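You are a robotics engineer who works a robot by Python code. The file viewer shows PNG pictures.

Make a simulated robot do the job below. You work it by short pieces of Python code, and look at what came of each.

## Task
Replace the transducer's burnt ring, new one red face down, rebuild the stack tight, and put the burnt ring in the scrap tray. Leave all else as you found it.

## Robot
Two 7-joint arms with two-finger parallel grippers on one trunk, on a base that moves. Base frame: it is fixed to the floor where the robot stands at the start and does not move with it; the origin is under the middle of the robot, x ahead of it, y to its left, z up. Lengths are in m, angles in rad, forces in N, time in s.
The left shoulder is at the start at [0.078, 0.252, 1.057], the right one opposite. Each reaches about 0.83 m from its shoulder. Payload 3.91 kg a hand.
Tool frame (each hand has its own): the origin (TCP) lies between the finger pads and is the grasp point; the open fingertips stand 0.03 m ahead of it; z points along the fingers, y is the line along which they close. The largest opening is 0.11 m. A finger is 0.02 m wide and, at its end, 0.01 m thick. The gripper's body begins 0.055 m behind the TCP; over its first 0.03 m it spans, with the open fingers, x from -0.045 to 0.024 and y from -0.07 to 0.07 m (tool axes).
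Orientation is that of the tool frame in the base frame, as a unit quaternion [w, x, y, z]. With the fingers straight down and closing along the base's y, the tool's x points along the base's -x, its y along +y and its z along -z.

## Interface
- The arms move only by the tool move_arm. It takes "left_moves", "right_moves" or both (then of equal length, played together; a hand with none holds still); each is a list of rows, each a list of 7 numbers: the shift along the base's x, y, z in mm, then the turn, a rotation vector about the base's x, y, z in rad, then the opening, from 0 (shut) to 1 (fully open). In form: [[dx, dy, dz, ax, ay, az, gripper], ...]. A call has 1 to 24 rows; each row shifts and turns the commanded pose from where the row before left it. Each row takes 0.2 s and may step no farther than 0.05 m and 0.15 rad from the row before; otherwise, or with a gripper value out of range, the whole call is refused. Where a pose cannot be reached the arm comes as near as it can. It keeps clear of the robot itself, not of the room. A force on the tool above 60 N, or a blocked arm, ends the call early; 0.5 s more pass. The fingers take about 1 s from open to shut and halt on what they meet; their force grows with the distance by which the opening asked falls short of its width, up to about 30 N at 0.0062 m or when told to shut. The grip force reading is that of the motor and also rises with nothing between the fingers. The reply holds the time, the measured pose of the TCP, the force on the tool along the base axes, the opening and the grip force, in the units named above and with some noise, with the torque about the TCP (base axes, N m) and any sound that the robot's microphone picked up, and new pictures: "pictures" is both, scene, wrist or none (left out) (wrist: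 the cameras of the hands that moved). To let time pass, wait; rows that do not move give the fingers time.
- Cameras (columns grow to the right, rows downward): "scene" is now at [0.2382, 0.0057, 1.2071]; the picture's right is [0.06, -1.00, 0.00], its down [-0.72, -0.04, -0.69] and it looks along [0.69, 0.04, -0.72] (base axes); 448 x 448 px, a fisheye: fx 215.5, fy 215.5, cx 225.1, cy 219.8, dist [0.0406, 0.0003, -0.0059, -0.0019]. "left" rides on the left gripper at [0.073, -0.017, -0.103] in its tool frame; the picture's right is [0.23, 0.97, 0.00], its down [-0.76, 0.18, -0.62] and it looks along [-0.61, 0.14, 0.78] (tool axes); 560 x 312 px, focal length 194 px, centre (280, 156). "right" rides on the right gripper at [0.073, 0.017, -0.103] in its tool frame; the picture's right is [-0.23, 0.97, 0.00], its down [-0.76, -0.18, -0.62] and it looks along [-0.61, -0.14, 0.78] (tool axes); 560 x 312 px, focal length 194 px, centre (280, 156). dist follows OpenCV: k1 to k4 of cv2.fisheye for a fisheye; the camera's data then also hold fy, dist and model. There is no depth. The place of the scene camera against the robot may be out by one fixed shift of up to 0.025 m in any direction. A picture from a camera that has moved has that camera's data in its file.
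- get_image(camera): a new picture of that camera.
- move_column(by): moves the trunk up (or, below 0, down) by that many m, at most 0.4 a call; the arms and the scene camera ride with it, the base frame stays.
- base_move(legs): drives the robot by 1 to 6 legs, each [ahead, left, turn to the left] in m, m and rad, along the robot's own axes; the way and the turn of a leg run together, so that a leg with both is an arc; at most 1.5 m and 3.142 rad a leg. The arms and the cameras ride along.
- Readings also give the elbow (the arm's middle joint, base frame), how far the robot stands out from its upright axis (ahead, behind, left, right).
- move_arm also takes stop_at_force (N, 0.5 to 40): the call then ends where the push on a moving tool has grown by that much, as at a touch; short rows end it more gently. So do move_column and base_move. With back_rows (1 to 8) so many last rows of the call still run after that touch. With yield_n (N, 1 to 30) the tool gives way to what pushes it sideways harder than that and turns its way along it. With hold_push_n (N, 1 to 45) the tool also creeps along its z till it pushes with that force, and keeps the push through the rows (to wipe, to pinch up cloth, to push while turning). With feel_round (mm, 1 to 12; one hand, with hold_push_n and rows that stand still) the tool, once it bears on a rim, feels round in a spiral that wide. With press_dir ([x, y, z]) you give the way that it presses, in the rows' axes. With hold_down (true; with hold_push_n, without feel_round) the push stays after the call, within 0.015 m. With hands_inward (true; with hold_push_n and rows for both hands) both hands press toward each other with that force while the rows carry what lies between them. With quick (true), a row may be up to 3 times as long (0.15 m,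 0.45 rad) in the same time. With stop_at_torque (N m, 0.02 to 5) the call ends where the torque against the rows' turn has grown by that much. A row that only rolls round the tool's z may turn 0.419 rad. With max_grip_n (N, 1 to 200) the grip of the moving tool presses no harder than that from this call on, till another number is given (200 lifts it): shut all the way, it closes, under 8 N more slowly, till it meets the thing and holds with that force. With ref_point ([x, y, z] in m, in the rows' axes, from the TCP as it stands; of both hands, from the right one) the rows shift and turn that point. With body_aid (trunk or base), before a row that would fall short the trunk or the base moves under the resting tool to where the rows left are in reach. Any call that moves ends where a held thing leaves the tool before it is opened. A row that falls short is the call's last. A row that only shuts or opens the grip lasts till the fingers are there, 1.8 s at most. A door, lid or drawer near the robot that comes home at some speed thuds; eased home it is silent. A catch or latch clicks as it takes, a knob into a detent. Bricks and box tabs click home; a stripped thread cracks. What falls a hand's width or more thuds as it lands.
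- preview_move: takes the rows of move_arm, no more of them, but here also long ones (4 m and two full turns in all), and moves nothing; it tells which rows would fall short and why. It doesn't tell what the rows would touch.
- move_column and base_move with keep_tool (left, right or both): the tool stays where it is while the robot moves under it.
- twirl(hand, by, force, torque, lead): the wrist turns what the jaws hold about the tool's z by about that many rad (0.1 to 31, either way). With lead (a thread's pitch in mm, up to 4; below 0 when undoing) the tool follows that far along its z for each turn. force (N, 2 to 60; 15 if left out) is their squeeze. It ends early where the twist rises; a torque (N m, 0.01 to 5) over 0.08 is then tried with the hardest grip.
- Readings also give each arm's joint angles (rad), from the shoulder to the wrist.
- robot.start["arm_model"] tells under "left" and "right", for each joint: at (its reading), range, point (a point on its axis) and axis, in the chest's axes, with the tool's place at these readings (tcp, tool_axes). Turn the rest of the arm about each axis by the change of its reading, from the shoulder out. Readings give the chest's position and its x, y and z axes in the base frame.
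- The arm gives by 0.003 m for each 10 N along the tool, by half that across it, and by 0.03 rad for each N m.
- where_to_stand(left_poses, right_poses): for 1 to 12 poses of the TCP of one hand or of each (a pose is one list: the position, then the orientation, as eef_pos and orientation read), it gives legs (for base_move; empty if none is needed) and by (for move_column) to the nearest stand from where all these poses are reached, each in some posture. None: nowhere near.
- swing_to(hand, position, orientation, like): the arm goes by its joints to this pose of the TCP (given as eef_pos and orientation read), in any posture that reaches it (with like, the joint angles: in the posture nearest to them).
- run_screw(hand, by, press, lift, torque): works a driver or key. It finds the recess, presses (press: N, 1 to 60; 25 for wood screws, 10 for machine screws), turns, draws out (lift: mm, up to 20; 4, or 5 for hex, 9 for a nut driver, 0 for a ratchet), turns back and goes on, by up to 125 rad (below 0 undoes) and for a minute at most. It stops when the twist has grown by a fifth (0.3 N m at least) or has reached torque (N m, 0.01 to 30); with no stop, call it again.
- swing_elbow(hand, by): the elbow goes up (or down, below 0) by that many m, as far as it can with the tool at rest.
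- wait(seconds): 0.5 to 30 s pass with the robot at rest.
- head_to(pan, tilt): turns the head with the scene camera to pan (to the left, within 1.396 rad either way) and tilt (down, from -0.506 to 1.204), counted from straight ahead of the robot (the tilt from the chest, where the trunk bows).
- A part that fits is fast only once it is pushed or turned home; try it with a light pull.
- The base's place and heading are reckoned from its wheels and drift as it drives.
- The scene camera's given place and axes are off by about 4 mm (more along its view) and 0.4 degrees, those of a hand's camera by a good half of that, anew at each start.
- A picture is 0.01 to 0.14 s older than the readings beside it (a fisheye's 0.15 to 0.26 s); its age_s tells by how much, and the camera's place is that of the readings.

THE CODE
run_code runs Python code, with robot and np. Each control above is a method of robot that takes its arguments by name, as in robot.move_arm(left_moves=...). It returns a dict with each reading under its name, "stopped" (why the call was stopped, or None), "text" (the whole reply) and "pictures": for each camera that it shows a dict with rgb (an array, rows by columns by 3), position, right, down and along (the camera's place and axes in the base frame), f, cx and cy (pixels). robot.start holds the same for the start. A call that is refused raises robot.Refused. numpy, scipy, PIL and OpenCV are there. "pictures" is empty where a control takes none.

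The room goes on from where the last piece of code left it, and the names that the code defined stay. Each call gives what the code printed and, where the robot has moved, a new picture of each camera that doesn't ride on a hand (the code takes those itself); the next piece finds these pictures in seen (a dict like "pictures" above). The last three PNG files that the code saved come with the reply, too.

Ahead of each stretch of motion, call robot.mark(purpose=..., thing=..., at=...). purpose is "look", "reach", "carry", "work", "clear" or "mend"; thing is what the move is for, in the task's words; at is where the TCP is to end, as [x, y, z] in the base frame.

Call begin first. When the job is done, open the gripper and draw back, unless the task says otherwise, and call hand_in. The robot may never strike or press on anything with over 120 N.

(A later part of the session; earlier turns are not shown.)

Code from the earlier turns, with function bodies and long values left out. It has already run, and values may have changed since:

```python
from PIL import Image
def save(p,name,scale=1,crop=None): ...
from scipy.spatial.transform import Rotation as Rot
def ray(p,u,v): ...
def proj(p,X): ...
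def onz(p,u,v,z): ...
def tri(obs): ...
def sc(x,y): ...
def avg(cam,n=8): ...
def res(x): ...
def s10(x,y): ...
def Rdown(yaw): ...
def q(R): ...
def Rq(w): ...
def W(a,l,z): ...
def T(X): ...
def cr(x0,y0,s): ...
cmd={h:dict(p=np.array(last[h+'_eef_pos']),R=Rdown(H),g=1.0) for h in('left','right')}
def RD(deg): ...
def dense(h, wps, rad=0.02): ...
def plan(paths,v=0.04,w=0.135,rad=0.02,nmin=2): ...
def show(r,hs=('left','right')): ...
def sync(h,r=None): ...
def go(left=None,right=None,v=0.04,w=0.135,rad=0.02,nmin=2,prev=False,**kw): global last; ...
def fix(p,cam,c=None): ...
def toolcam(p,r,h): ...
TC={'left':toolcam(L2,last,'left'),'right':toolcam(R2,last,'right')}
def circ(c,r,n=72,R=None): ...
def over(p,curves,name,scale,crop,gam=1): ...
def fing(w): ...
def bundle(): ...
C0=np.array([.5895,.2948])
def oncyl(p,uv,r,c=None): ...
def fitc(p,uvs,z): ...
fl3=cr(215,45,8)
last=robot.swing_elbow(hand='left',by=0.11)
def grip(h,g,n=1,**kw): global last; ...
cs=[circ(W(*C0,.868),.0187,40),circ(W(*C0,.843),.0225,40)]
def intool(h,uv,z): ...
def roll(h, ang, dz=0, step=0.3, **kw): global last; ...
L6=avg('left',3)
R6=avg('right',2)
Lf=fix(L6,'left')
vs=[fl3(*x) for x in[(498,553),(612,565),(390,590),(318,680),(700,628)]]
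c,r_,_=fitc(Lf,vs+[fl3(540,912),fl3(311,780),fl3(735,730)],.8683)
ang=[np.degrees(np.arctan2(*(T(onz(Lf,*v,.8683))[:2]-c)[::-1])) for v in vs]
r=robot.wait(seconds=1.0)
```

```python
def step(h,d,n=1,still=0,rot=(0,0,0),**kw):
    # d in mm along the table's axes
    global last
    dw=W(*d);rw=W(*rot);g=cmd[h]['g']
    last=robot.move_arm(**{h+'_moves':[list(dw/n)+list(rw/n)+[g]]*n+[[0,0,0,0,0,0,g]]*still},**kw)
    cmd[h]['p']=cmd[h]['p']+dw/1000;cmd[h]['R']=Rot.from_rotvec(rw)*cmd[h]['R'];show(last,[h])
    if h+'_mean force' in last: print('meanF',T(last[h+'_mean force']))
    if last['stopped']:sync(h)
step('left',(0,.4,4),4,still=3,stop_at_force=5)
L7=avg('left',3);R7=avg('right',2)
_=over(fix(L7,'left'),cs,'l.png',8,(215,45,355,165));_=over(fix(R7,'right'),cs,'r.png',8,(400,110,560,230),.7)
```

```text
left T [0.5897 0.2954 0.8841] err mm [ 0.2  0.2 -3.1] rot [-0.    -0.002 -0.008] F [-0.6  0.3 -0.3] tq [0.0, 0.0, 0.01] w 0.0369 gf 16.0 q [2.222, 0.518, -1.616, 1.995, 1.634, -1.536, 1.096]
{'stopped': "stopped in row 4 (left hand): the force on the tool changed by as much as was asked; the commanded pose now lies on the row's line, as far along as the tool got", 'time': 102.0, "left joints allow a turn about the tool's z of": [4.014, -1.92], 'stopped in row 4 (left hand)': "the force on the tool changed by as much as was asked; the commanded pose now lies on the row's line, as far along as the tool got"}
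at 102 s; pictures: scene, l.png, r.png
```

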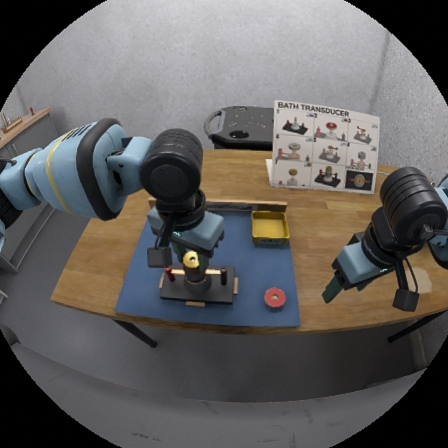

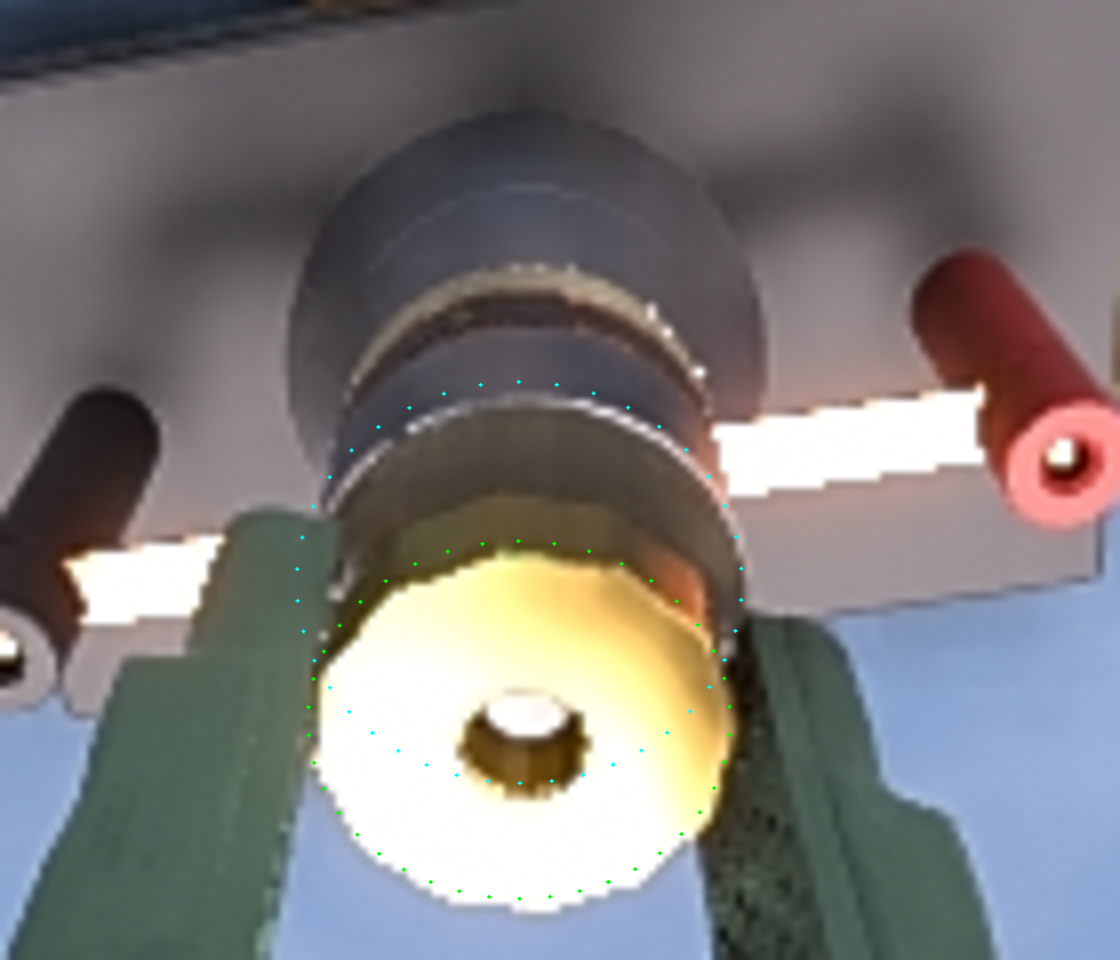

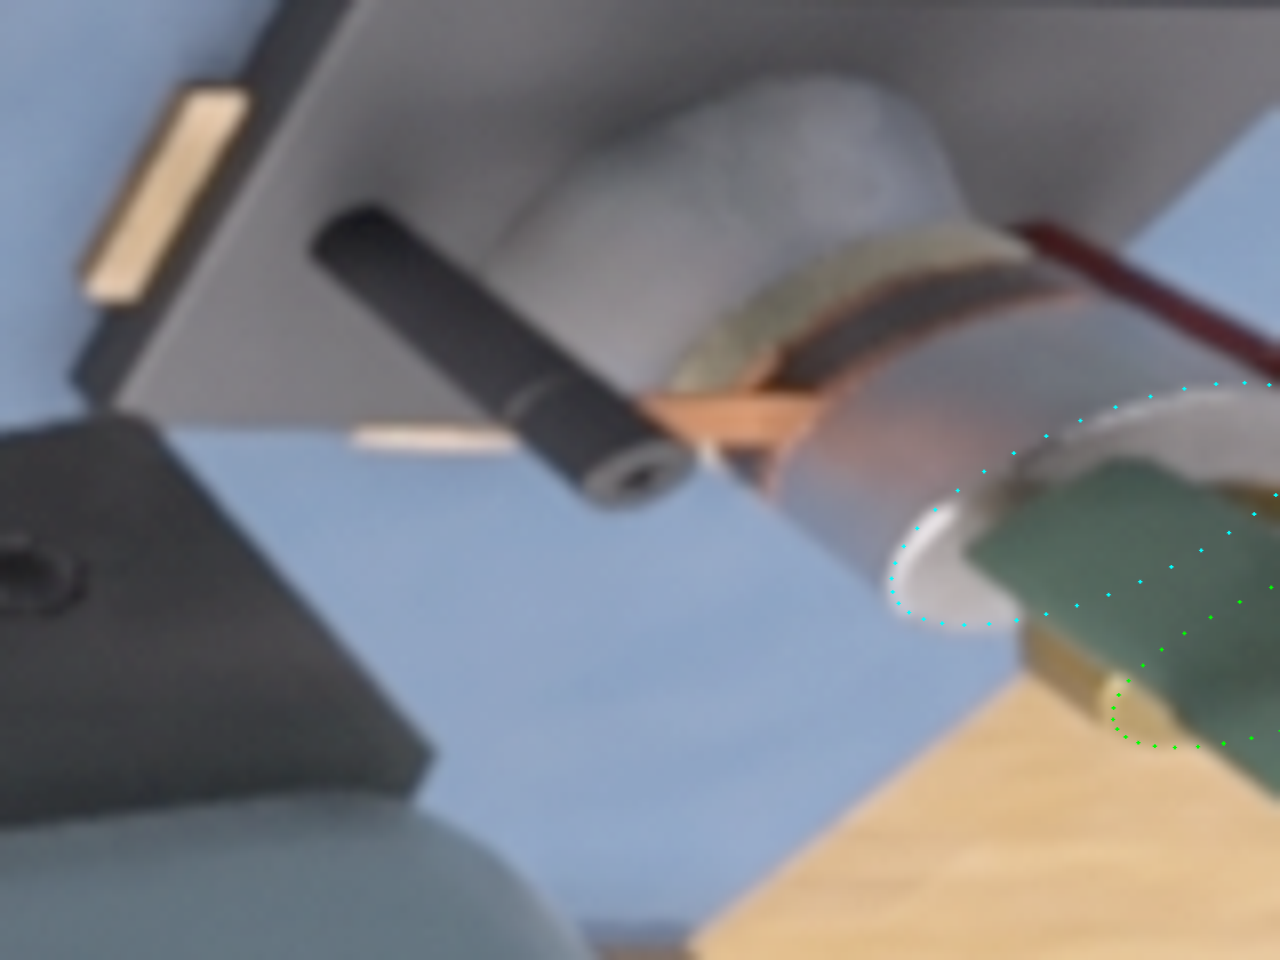

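```python
roll('left',.26,0.06,step=.13,stop_at_torque=.5)
L8=avg('left',3)
a=over(L7,[],None,8,(245,90,320,165));b=over(L8,[],None,8,(245,90,320,165));Image.fromarray(np.hstack([a,b])).save('l.png')
```

```text
left T [0.5898 0.2954 0.8841] err mm [ 0.1  0.  -0.1] rot [-0.    -0.002  0.009] F [-0.2  0.6 -0.6] tq [-0.02, 0.02, 0.0] w 0.0369 gf 15.7 q [2.218, 0.518, -1.613, 1.995, 1.632, -1.539, 1.363]
{'stopped': None, 'time': 102.7, "left joints allow a turn about the tool's z of": [4.363, -1.571]}
at 103 s; pictures: scene, l.png
```

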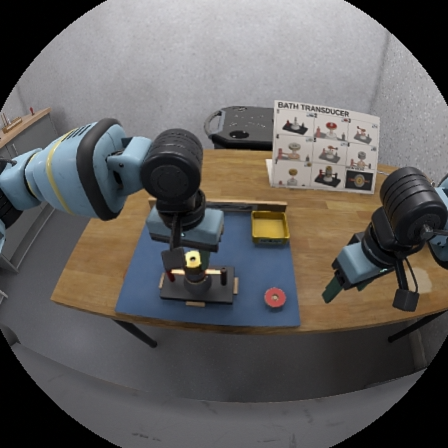

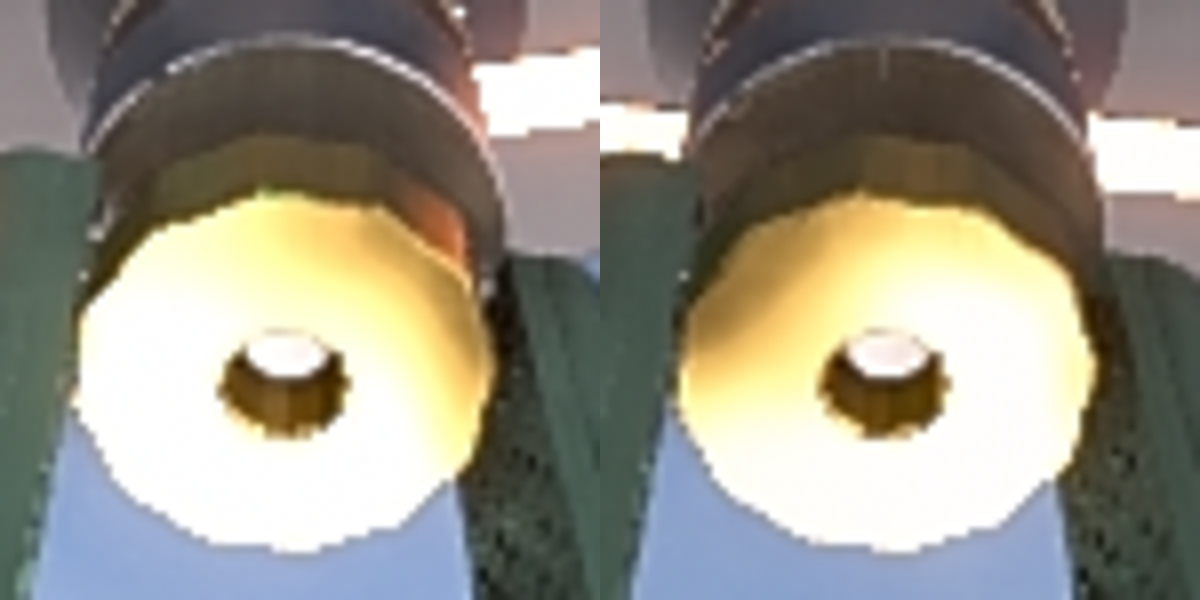

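```python
def rollrows(ang,dz,g,step=.41):
    n=1
    while True:
        k=np.arange(n);wt=np.minimum(1,np.minimum((k+1)*.5,(n-k)*.5))
        if wt.sum()*step>=abs(ang):break
        n+=1
    wt/=wt.sum();return [[0,0,dz*x,0,0,ang*x,g] for x in wt]
def rows(h,rw,**kw):
    global last
    last=robot.move_arm(**{h+'_moves':[list(map(float,x)) for x in rw]},**kw)
    for x in rw:
        cmd[h]['p']=cmd[h]['p']+np.array(x[:3])/1000;cmd[h]['R']=Rot.from_rotvec(x[3:6])*cmd[h]['R'];cmd[h]['g']=x[6]
    show(last,[h])
    if h+'_mean force' in last: print('meanF',T(last[h+'_mean force']))
    if last['stopped']:sync(h)
Z=lambda g,n=1:[[0,0,0,0,0,0,g]]*n
try:
    rows('left',rollrows(1.35,.32+1.4,0)+Z(0,3),stop_at_torque=.5)
except robot.Refused as e: print(e)
```

```text
left T [0.5895 0.295  0.8842] err mm [-0.2 -0.4 -1.7] rot [-0.001 -0.001  0.006] F [-0.   0.4 -1.1] tq [-0.01, 0.03, -0.03] w 0.0369 gf 15.9 q [2.241, 0.513, -1.653, 1.993, 1.642, -1.508, 2.709]
{'stopped': None, 'time': 104.4, "left joints allow a turn about the tool's z of": [5.585, -0.349]}
meanF [-0.1518 -0.0506 -1.67  ]
at 104 s; pictures: scene
```

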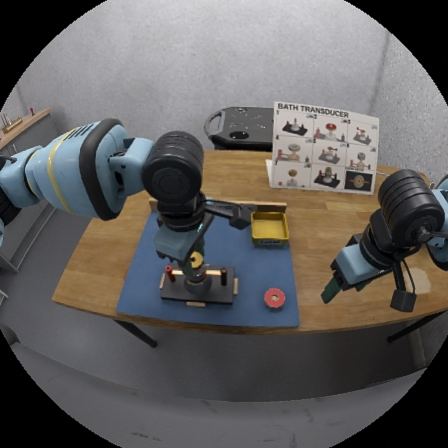

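```python
def undo_stroke(prevpull,ang=5.236,pull=2.8):
    g=.43
    rows('left',Z(g)+rollrows(-ang,-prevpull,g)+Z(0))
    if last['stopped']:return 'stop'
    z0=last['left_eef_pos'][2]
    rw=rollrows(ang,1.5*ang/6.283,0)
    for x in rw[-4:]:x[2]+=pull/4
    rows('left',rw+Z(0,2),stop_at_torque=.5)
    print('rise',(last['left_eef_pos'][2]-z0)*1000,'elbow',last['left_elbow'])
    if last['stopped']:return 'stop'
    return 'on' if last['left_mean force'][2]<-3 else 'free?'
print(undo_stroke(1.6))
L8=avg('left',3);R8=avg('right',2)
cs=[circ(W(*C0,.870),.0187,40),circ(W(*C0,.843),.0225,40)]
_=over(fix(L8,'left'),cs,'l.png',8,(215,45,355,165));_=over(fix(R8,'right'),cs,'r.png',8,(400,110,560,230),.7)
```

```text
left T [0.5886 0.2949 0.8842] err mm [-1.1 -0.5 -0.1] rot [0.004 0.001 0.003] F [ 0.2 -0.3  0. ] tq [0.02, -0.04, -0.01] w 0.0369 gf 17.8 q [2.157, 0.515, -1.566, 1.988, 1.599, -1.583, -2.529]
{'stopped': None, 'time': 109.0, "left joints allow a turn about the tool's z of": [0.349, -5.585]}
left T [0.5905 0.2948 0.8873] err mm [ 0.7 -0.6 -1. ] rot [-0.003  0.001  0.003] F [ 0.2 -0.  -1.2] tq [0.0, 0.0, -0.03] w 0.0367 gf 17.7 q [2.257, 0.517, -1.644, 1.991, 1.66, -1.515, 2.702]
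{'stopped': None, 'time': 112.4, "left joints allow a turn about the tool's z of": [5.585, -0.349]}
meanF [ 0.2499 -0.2751 -1.41  ]
rise 3.0999999999999917 elbow [0.6894, 0.3992, 1.0932]
free?
at 112 s; pictures: scene, l.png, r.png
```

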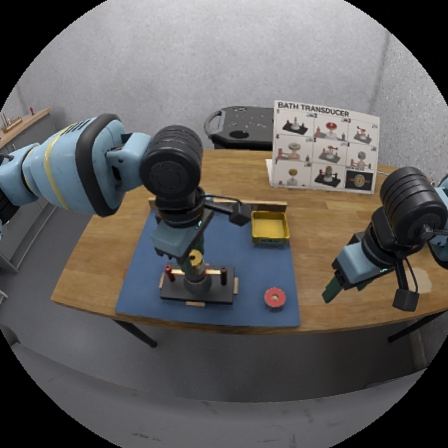

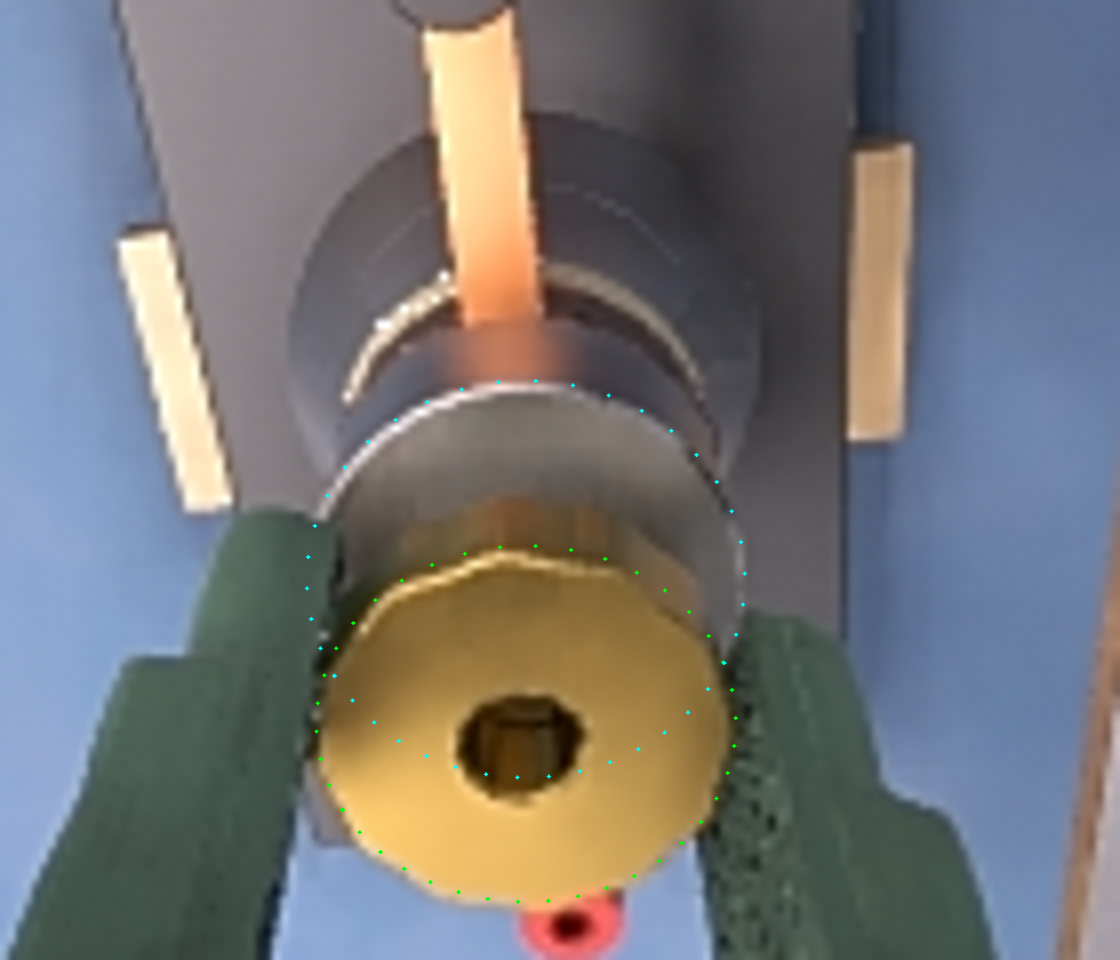

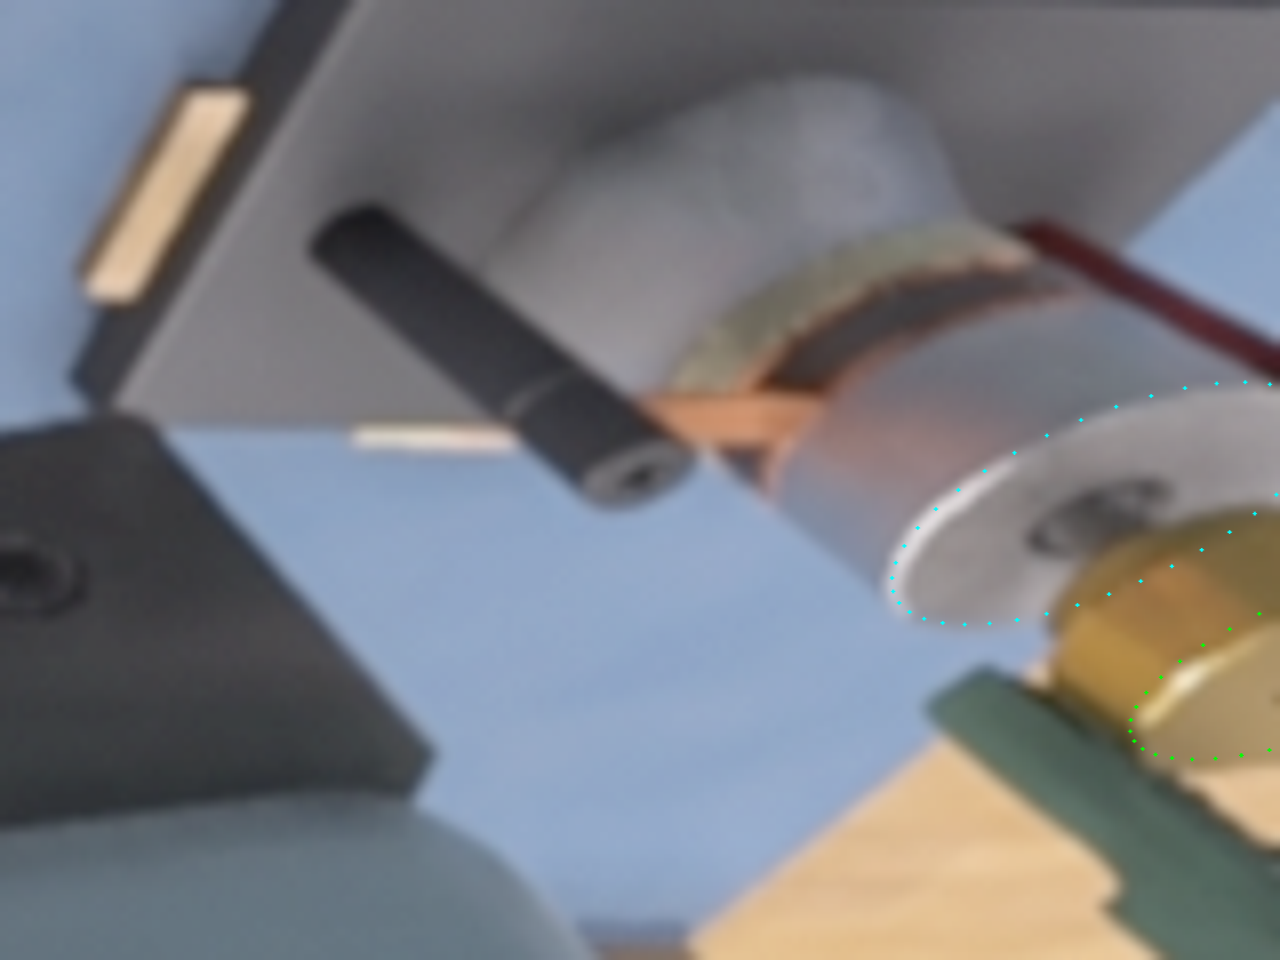

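```python
NUT_L=L8;NUT_r=last
robot.mark(purpose="carry",thing="nut of the stack",at=W(.575,.435,.794).tolist())
p=T(cmd['left']['p']);print(p)
go([(W(p[0],p[1],.912),None,0)],v=.006,stop_at_force=6)
L9=avg('left',3);R9=avg('right',2);S9=avg('scene',2)
cs=[circ(W(*C0,.861),.005,20),circ(W(*C0,.843),.0225,40)]
_=over(fix(L9,'left'),cs,'l.png',8,(215,45,355,165));_=over(fix(R9,'right'),cs,'r.png',8,(400,110,560,230),.7);_=over(fix(S9,'scene'),cs,'s.png',10,(150,225,250,310),.7)
```

```text
[0.5897 0.2954 0.8883]
left T [0.59   0.2942 0.9116] err mm [ 0.3 -1.2 -0.4] rot [-0.003  0.001  0.002] F [ 0.5 -0.6 -1.6] tq [0.0, -0.01, 0.0] w 0.0367 gf 17.6 q [2.29, 0.517, -1.607, 1.983, 1.709, -1.552, 2.695]
{'stopped': None, 'time': 114.0, "left joints allow a turn about the tool's z of": [5.585, -0.349]}
at 114 s; pictures: scene, l.png, r.png, s.png
```

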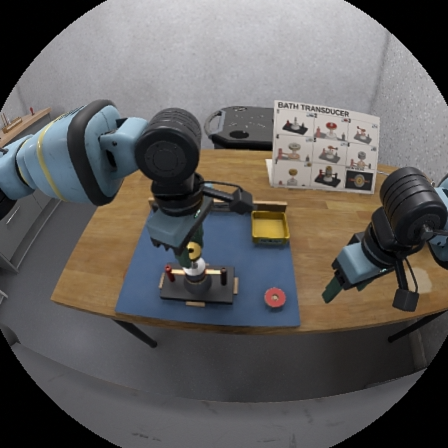

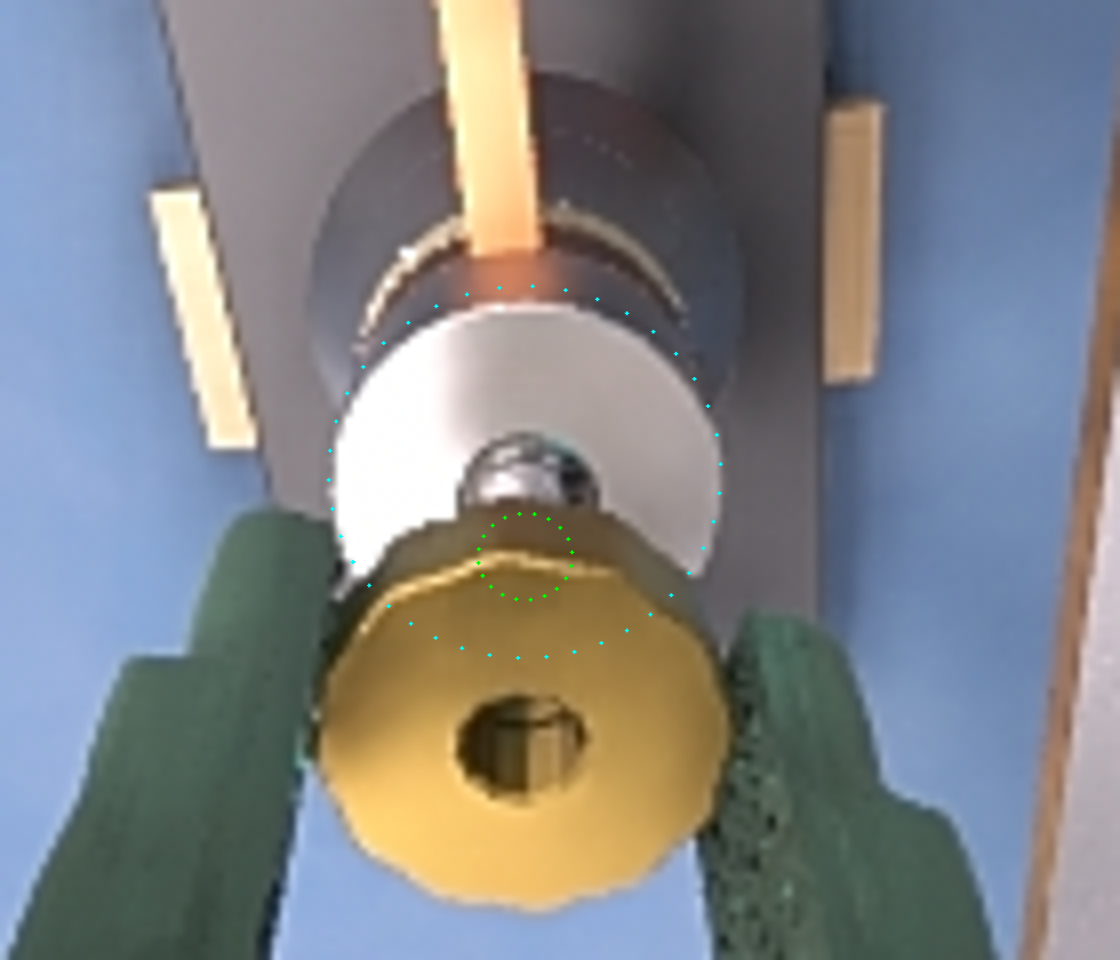

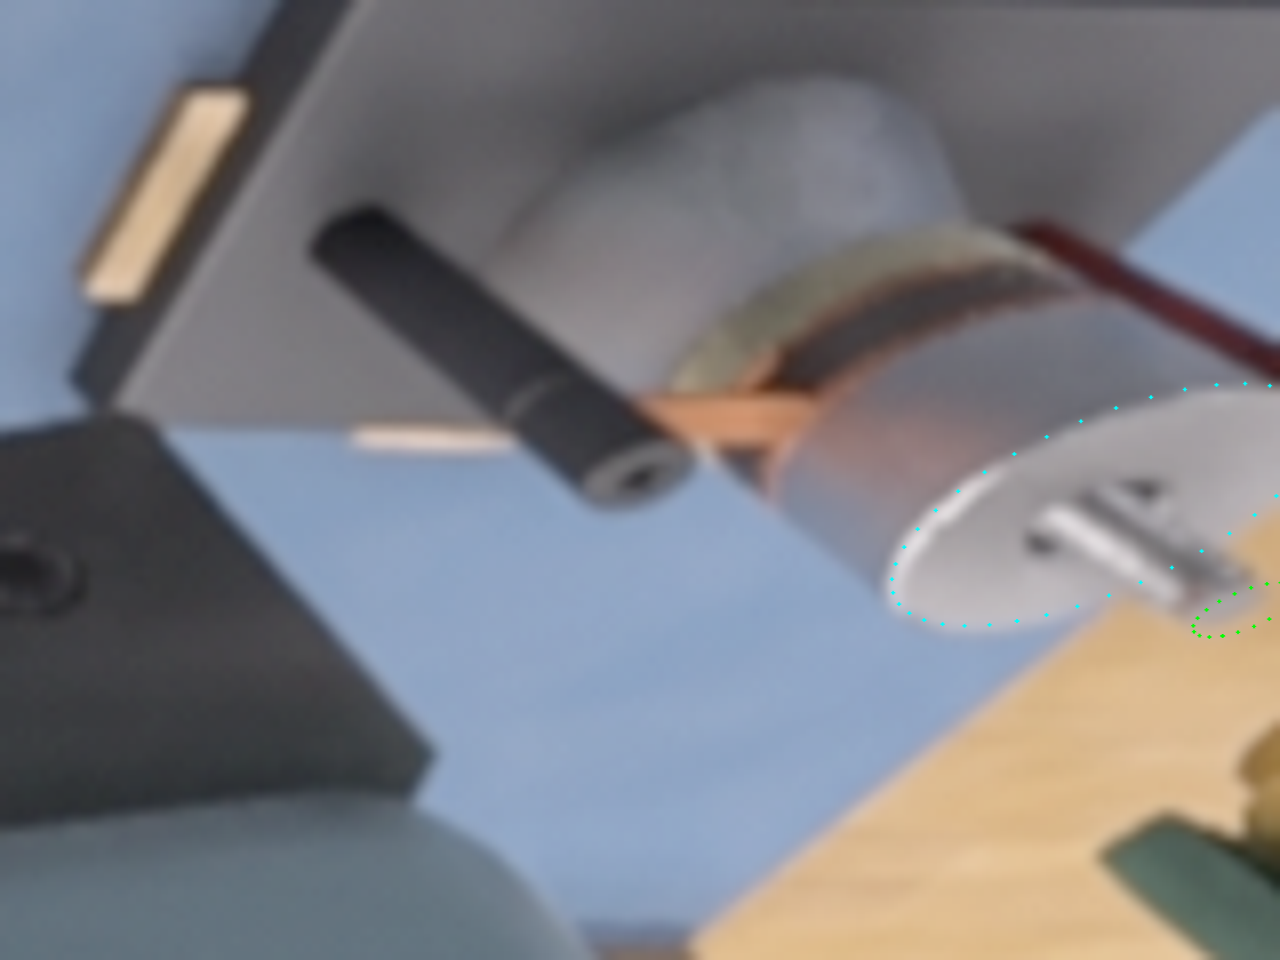

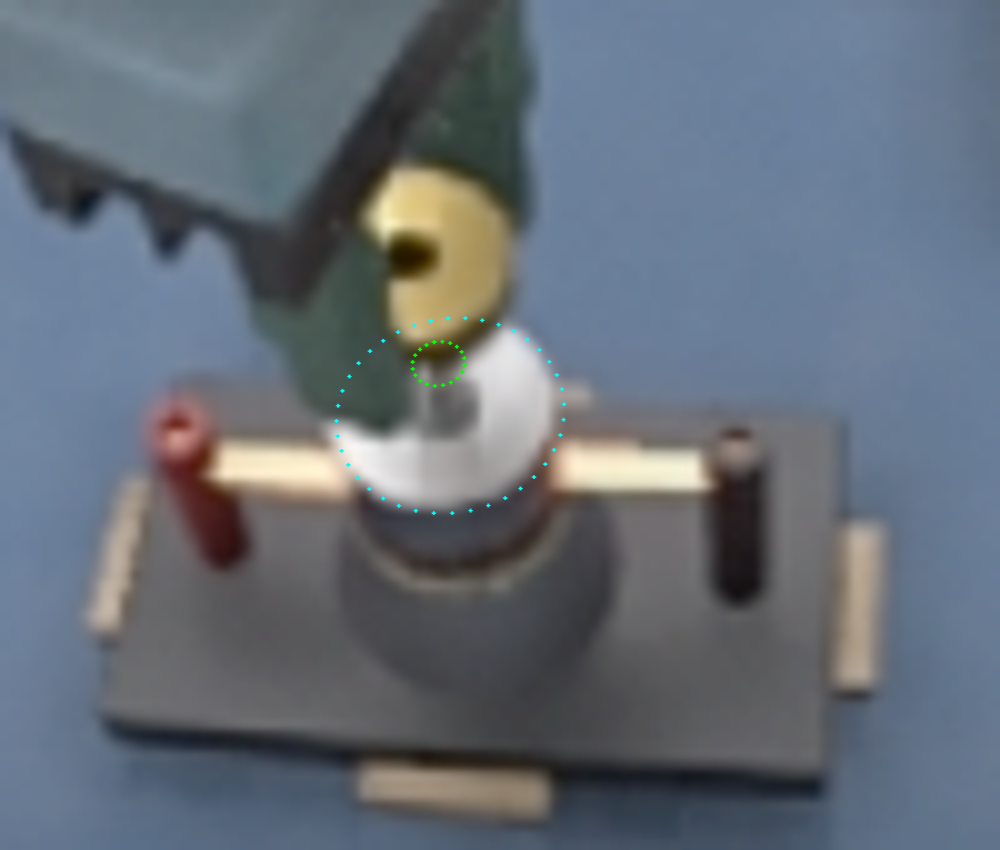

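```python
PN=(.57,.44)
robot.mark(purpose="carry",thing="nut of the stack",at=W(*PN,.794).tolist())
go([(W(.573,.425,.905),RD(30),0),(W(*PN,.85),RD(20),0),(W(*PN,.802),RD(20),0)],rad=.04)
step('left',(0,0,-14),5,stop_at_force=3)
save(avg('left',2),'l.png',2)
```

```text
left T [0.5691 0.4392 0.8008] err mm [-0.9 -0.8 -1.2] rot [-0.004  0.001  0.003] F [-0.8 -0.7 -1.3] tq [-0.01, 0.01, 0.0] w 0.0367 gf 18.1 q [2.07, 0.969, -1.723, 2.182, 1.421, -1.421, 1.58]
{'stopped': None, 'time': 116.3, "left joints allow a turn about the tool's z of": [4.538, -1.396]}
left T [0.569  0.4401 0.7949] err mm [-1.   0.1  6.9] rot [-0.004  0.001  0.003] F [-0.2 -0.7 -0.4] tq [0.02, -0.02, 0.01] w 0.0367 gf 17.9 q [2.054, 0.962, -1.726, 2.173, 1.405, -1.41, 1.58]
{'stopped': "stopped in row 5 (left hand): the force on the tool changed by as much as was asked; the commanded pose now lies on the row's line, as far along as the tool got", 'time': 117.8, "left joints allow a turn about the tool's z of": [4.538, -1.396], 'stopped in row 5 (left hand)': "the force on the tool changed by as much as was asked; the commanded pose now lies on the row's line, as far along as the tool got"}
at 118 s; pictures: scene, l.png
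```

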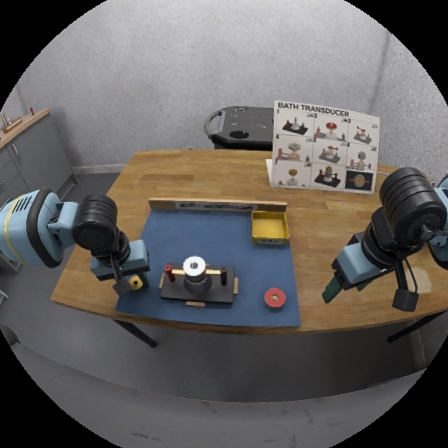

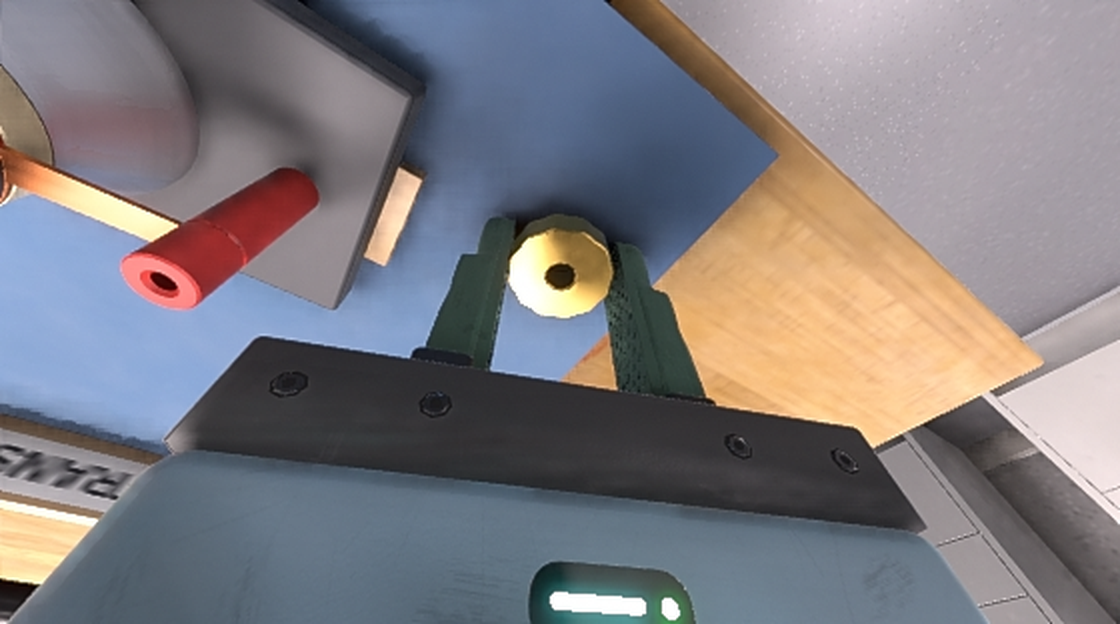

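```python
NUTPOSE=dict(p=np.array(last['left_eef_pos']),R=RD(20))
La=avg('left',3);save(La,'l2.png',8,(0,50,170,165))
robot.mark(purpose="clear",thing="nut of the stack",at=W(*PN,.9).tolist())
grip('left',.48)
robot.mark(purpose="reach",thing="back mass of the stack",at=W(*C0,.857).tolist())
go([(W(*PN,.84),RD(20),.52),(W(.573,.425,.912),RD(5),.56),(W(*C0,.912),RD(-45),.56),(W(*C0,.857),RD(-45),.54)],rad=.025)
L9=avg('left',3);R9=avg('right',2)
cs=[circ(W(*C0,.858),.005,20),circ(W(*C0,.843),.0225,40)]
_=over(fix(L9,'left'),cs,'l.png',8,(215,65,355,185));_=over(fix(R9,'right'),cs,'r.png',8,(400,110,560,230),.7)
```

```text
left T [0.5691 0.4401 0.7949] err mm [0.1 0.  0. ] rot [0. 0. 0.] F [-0.6  0.1 -0.6] tq [-0.04, -0.04, 0.0] w 0.0526 gf 0.1 q [2.054, 0.962, -1.726, 2.173, 1.403, -1.41, 1.58]
{'stopped': None, 'time': 118.3, "left joints allow a turn about the tool's z of": [4.538, -1.396]}
meanF [0.1201 0.0822 0.03  ]
left T [0.5903 0.2935 0.8562] err mm [ 0.8 -1.3 -0.8] rot [0.    0.002 0.006] F [0.  0.2 1.1] tq [0.0, 0.01, 0.02] w 0.0586 gf 0.1 q [2.129, 0.511, -1.611, 1.981, 1.55, -1.532, 0.686]
{'stopped': None, 'time': 121.3, "left joints allow a turn about the tool's z of": [3.665, -2.269]}
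at 121 s; pictures: scene, l2.png, l.png, r.png
```

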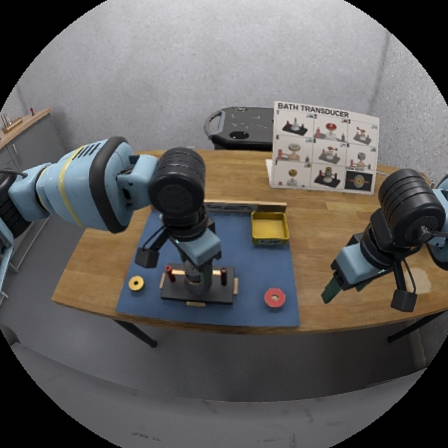

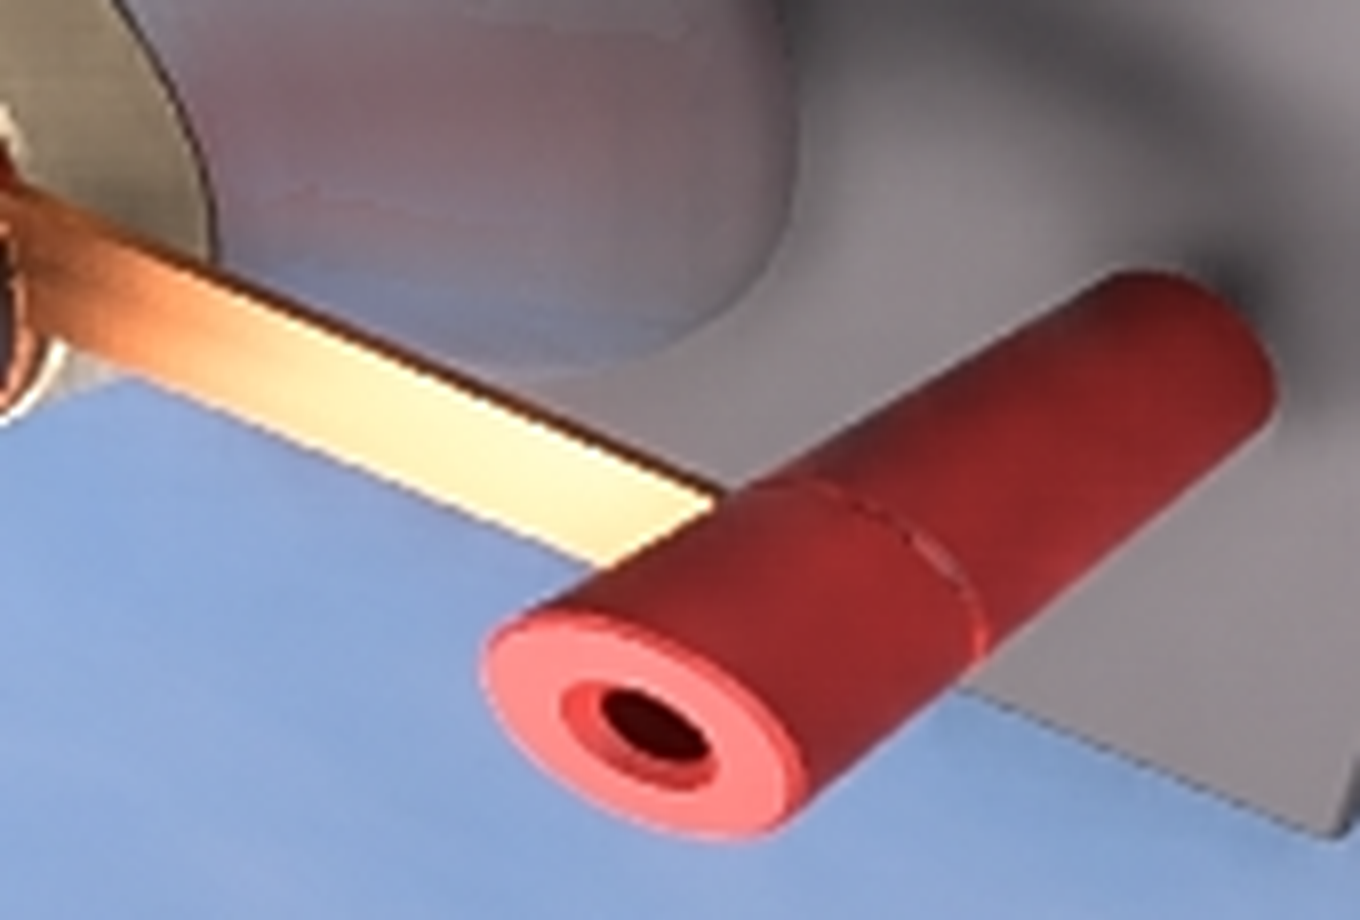

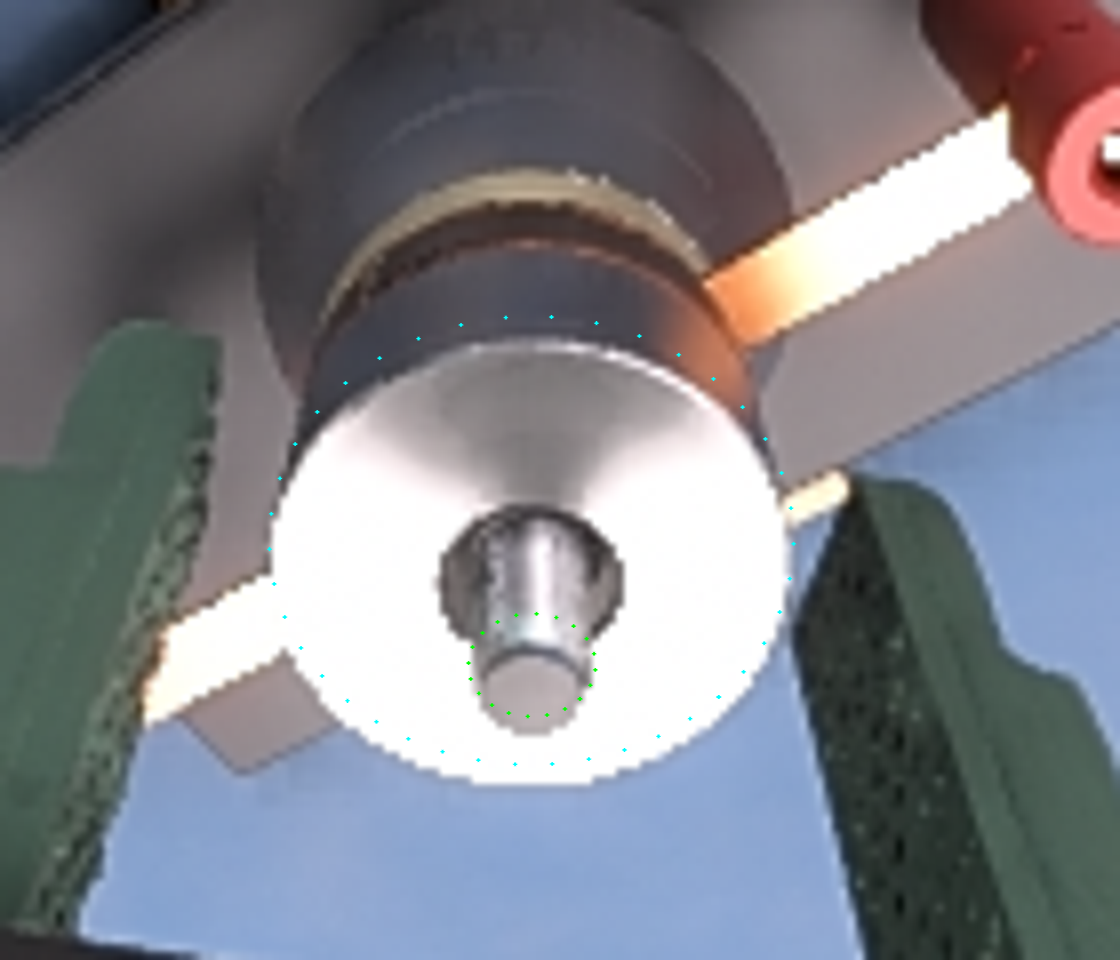

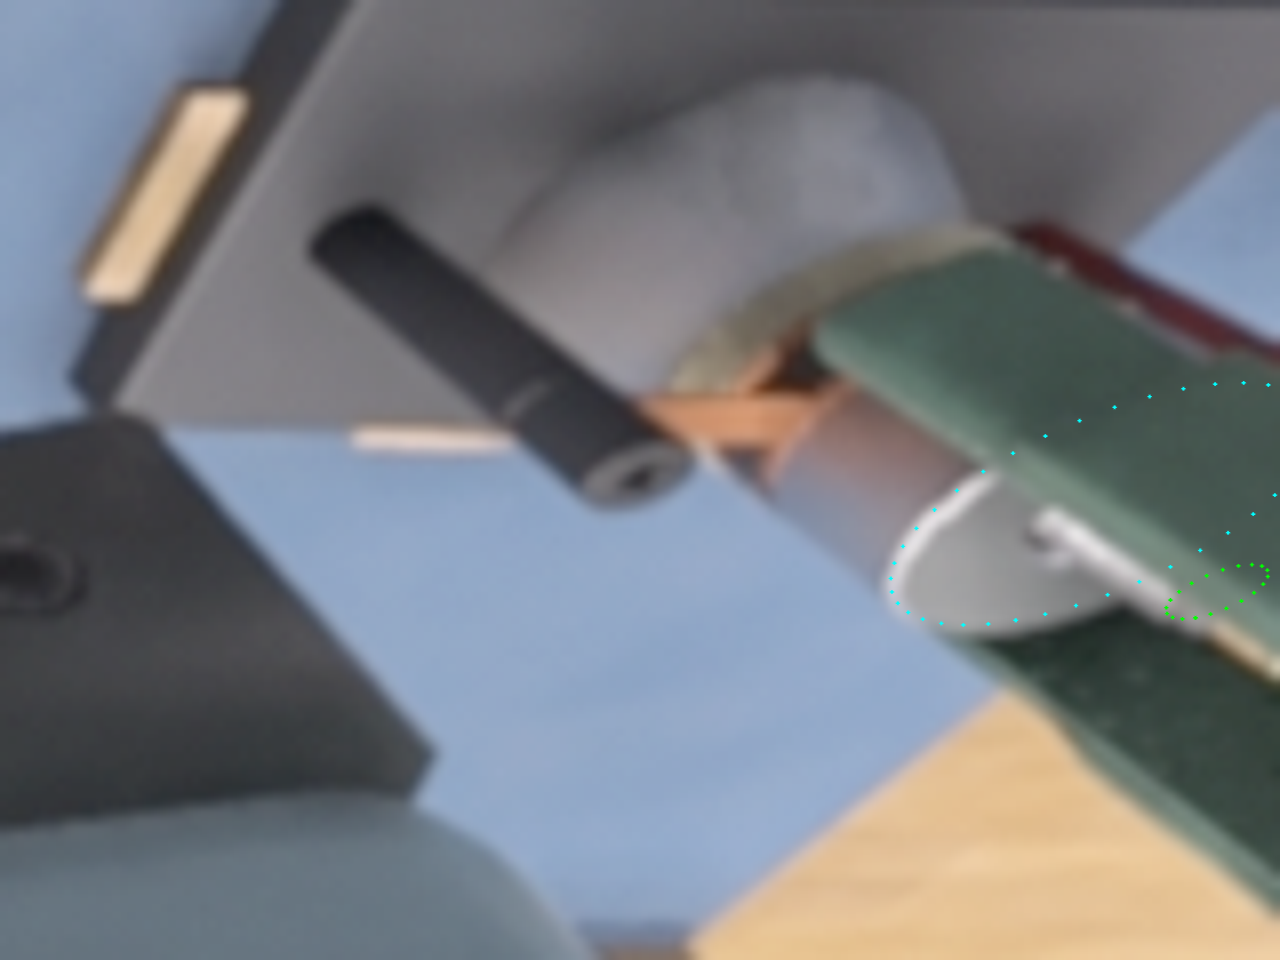

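```python
fl4=cr(215,65,8)
def fitt(h,uvs,z):
    X=np.array([intool(h,uv,z)[:2] for uv in uvs]);s=np.linalg.lstsq(np.c_[2*X,np.ones(len(X))],(X**2).sum(1),rcond=None)[0]
    r=np.sqrt(s[2]+s[:2]@s[:2]);return s[:2],round(float(r),5),round(float((np.linalg.norm(X-s[:2],axis=1)-r).std()),5)
print(fitt('left',[fl4(*x) for x in[(272,560),(530,338),(787,565),(530,787)]],.0135), intool('left',fl4(531,693),-.0025))
grip('left',0,max_grip_n=25)
MASS_grip=dict(p=cmd['left']['p'].copy(),m=np.array(last['left_eef_pos']));MASS_L=avg('left',3)
PM=(.685,.42)
robot.mark(purpose="carry",thing="back mass of the stack",at=W(*PM,.796).tolist())
go([(W(*C0,.905),None,0)],v=.006,stop_at_force=9)
L9=avg('left',3);R9=avg('right',2)
_=over(MASS_L,[],'l2.png',8,(215,65,355,185));_=over(fix(L9,'left'),[],'l.png',8,(215,35,355,175));_=over(fix(R9,'right'),[],'r.png',8,(400,110,560,230),.7)
```

```text
(array([0.0002, 0.0002]), 0.02263, 0.00033) [ 0.0007  0.0001 -0.0025]
left T [0.5901 0.2935 0.856 ] err mm [ 0.6 -1.3 -1. ] rot [0.    0.002 0.006] F [-0.2 -0.3  0.5] tq [-0.01, 0.04, -0.03] w 0.0447 gf 24.0 q [2.128, 0.513, -1.613, 1.983, 1.55, -1.532, 0.688]
{'stopped': None, 'time': 122.3, "left joints allow a turn about the tool's z of": [3.665, -2.269]}
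meanF [-0.0032  0.1044  0.    ]
left T [0.592  0.2939 0.9033] err mm [ 2.5 -0.9 -1.7] rot [0.    0.002 0.006] F [-1.   0.2 -2.5] tq [0.0, 0.0, 0.01] w 0.0447 gf 24.1 q [2.222, 0.515, -1.559, 1.981, 1.663, -1.592, 0.684]
{'stopped': None, 'time': 124.8, "left joints allow a turn about the tool's z of": [3.665, -2.269]}
at 125 s; pictures: scene, l2.png, l.png, r.png
```

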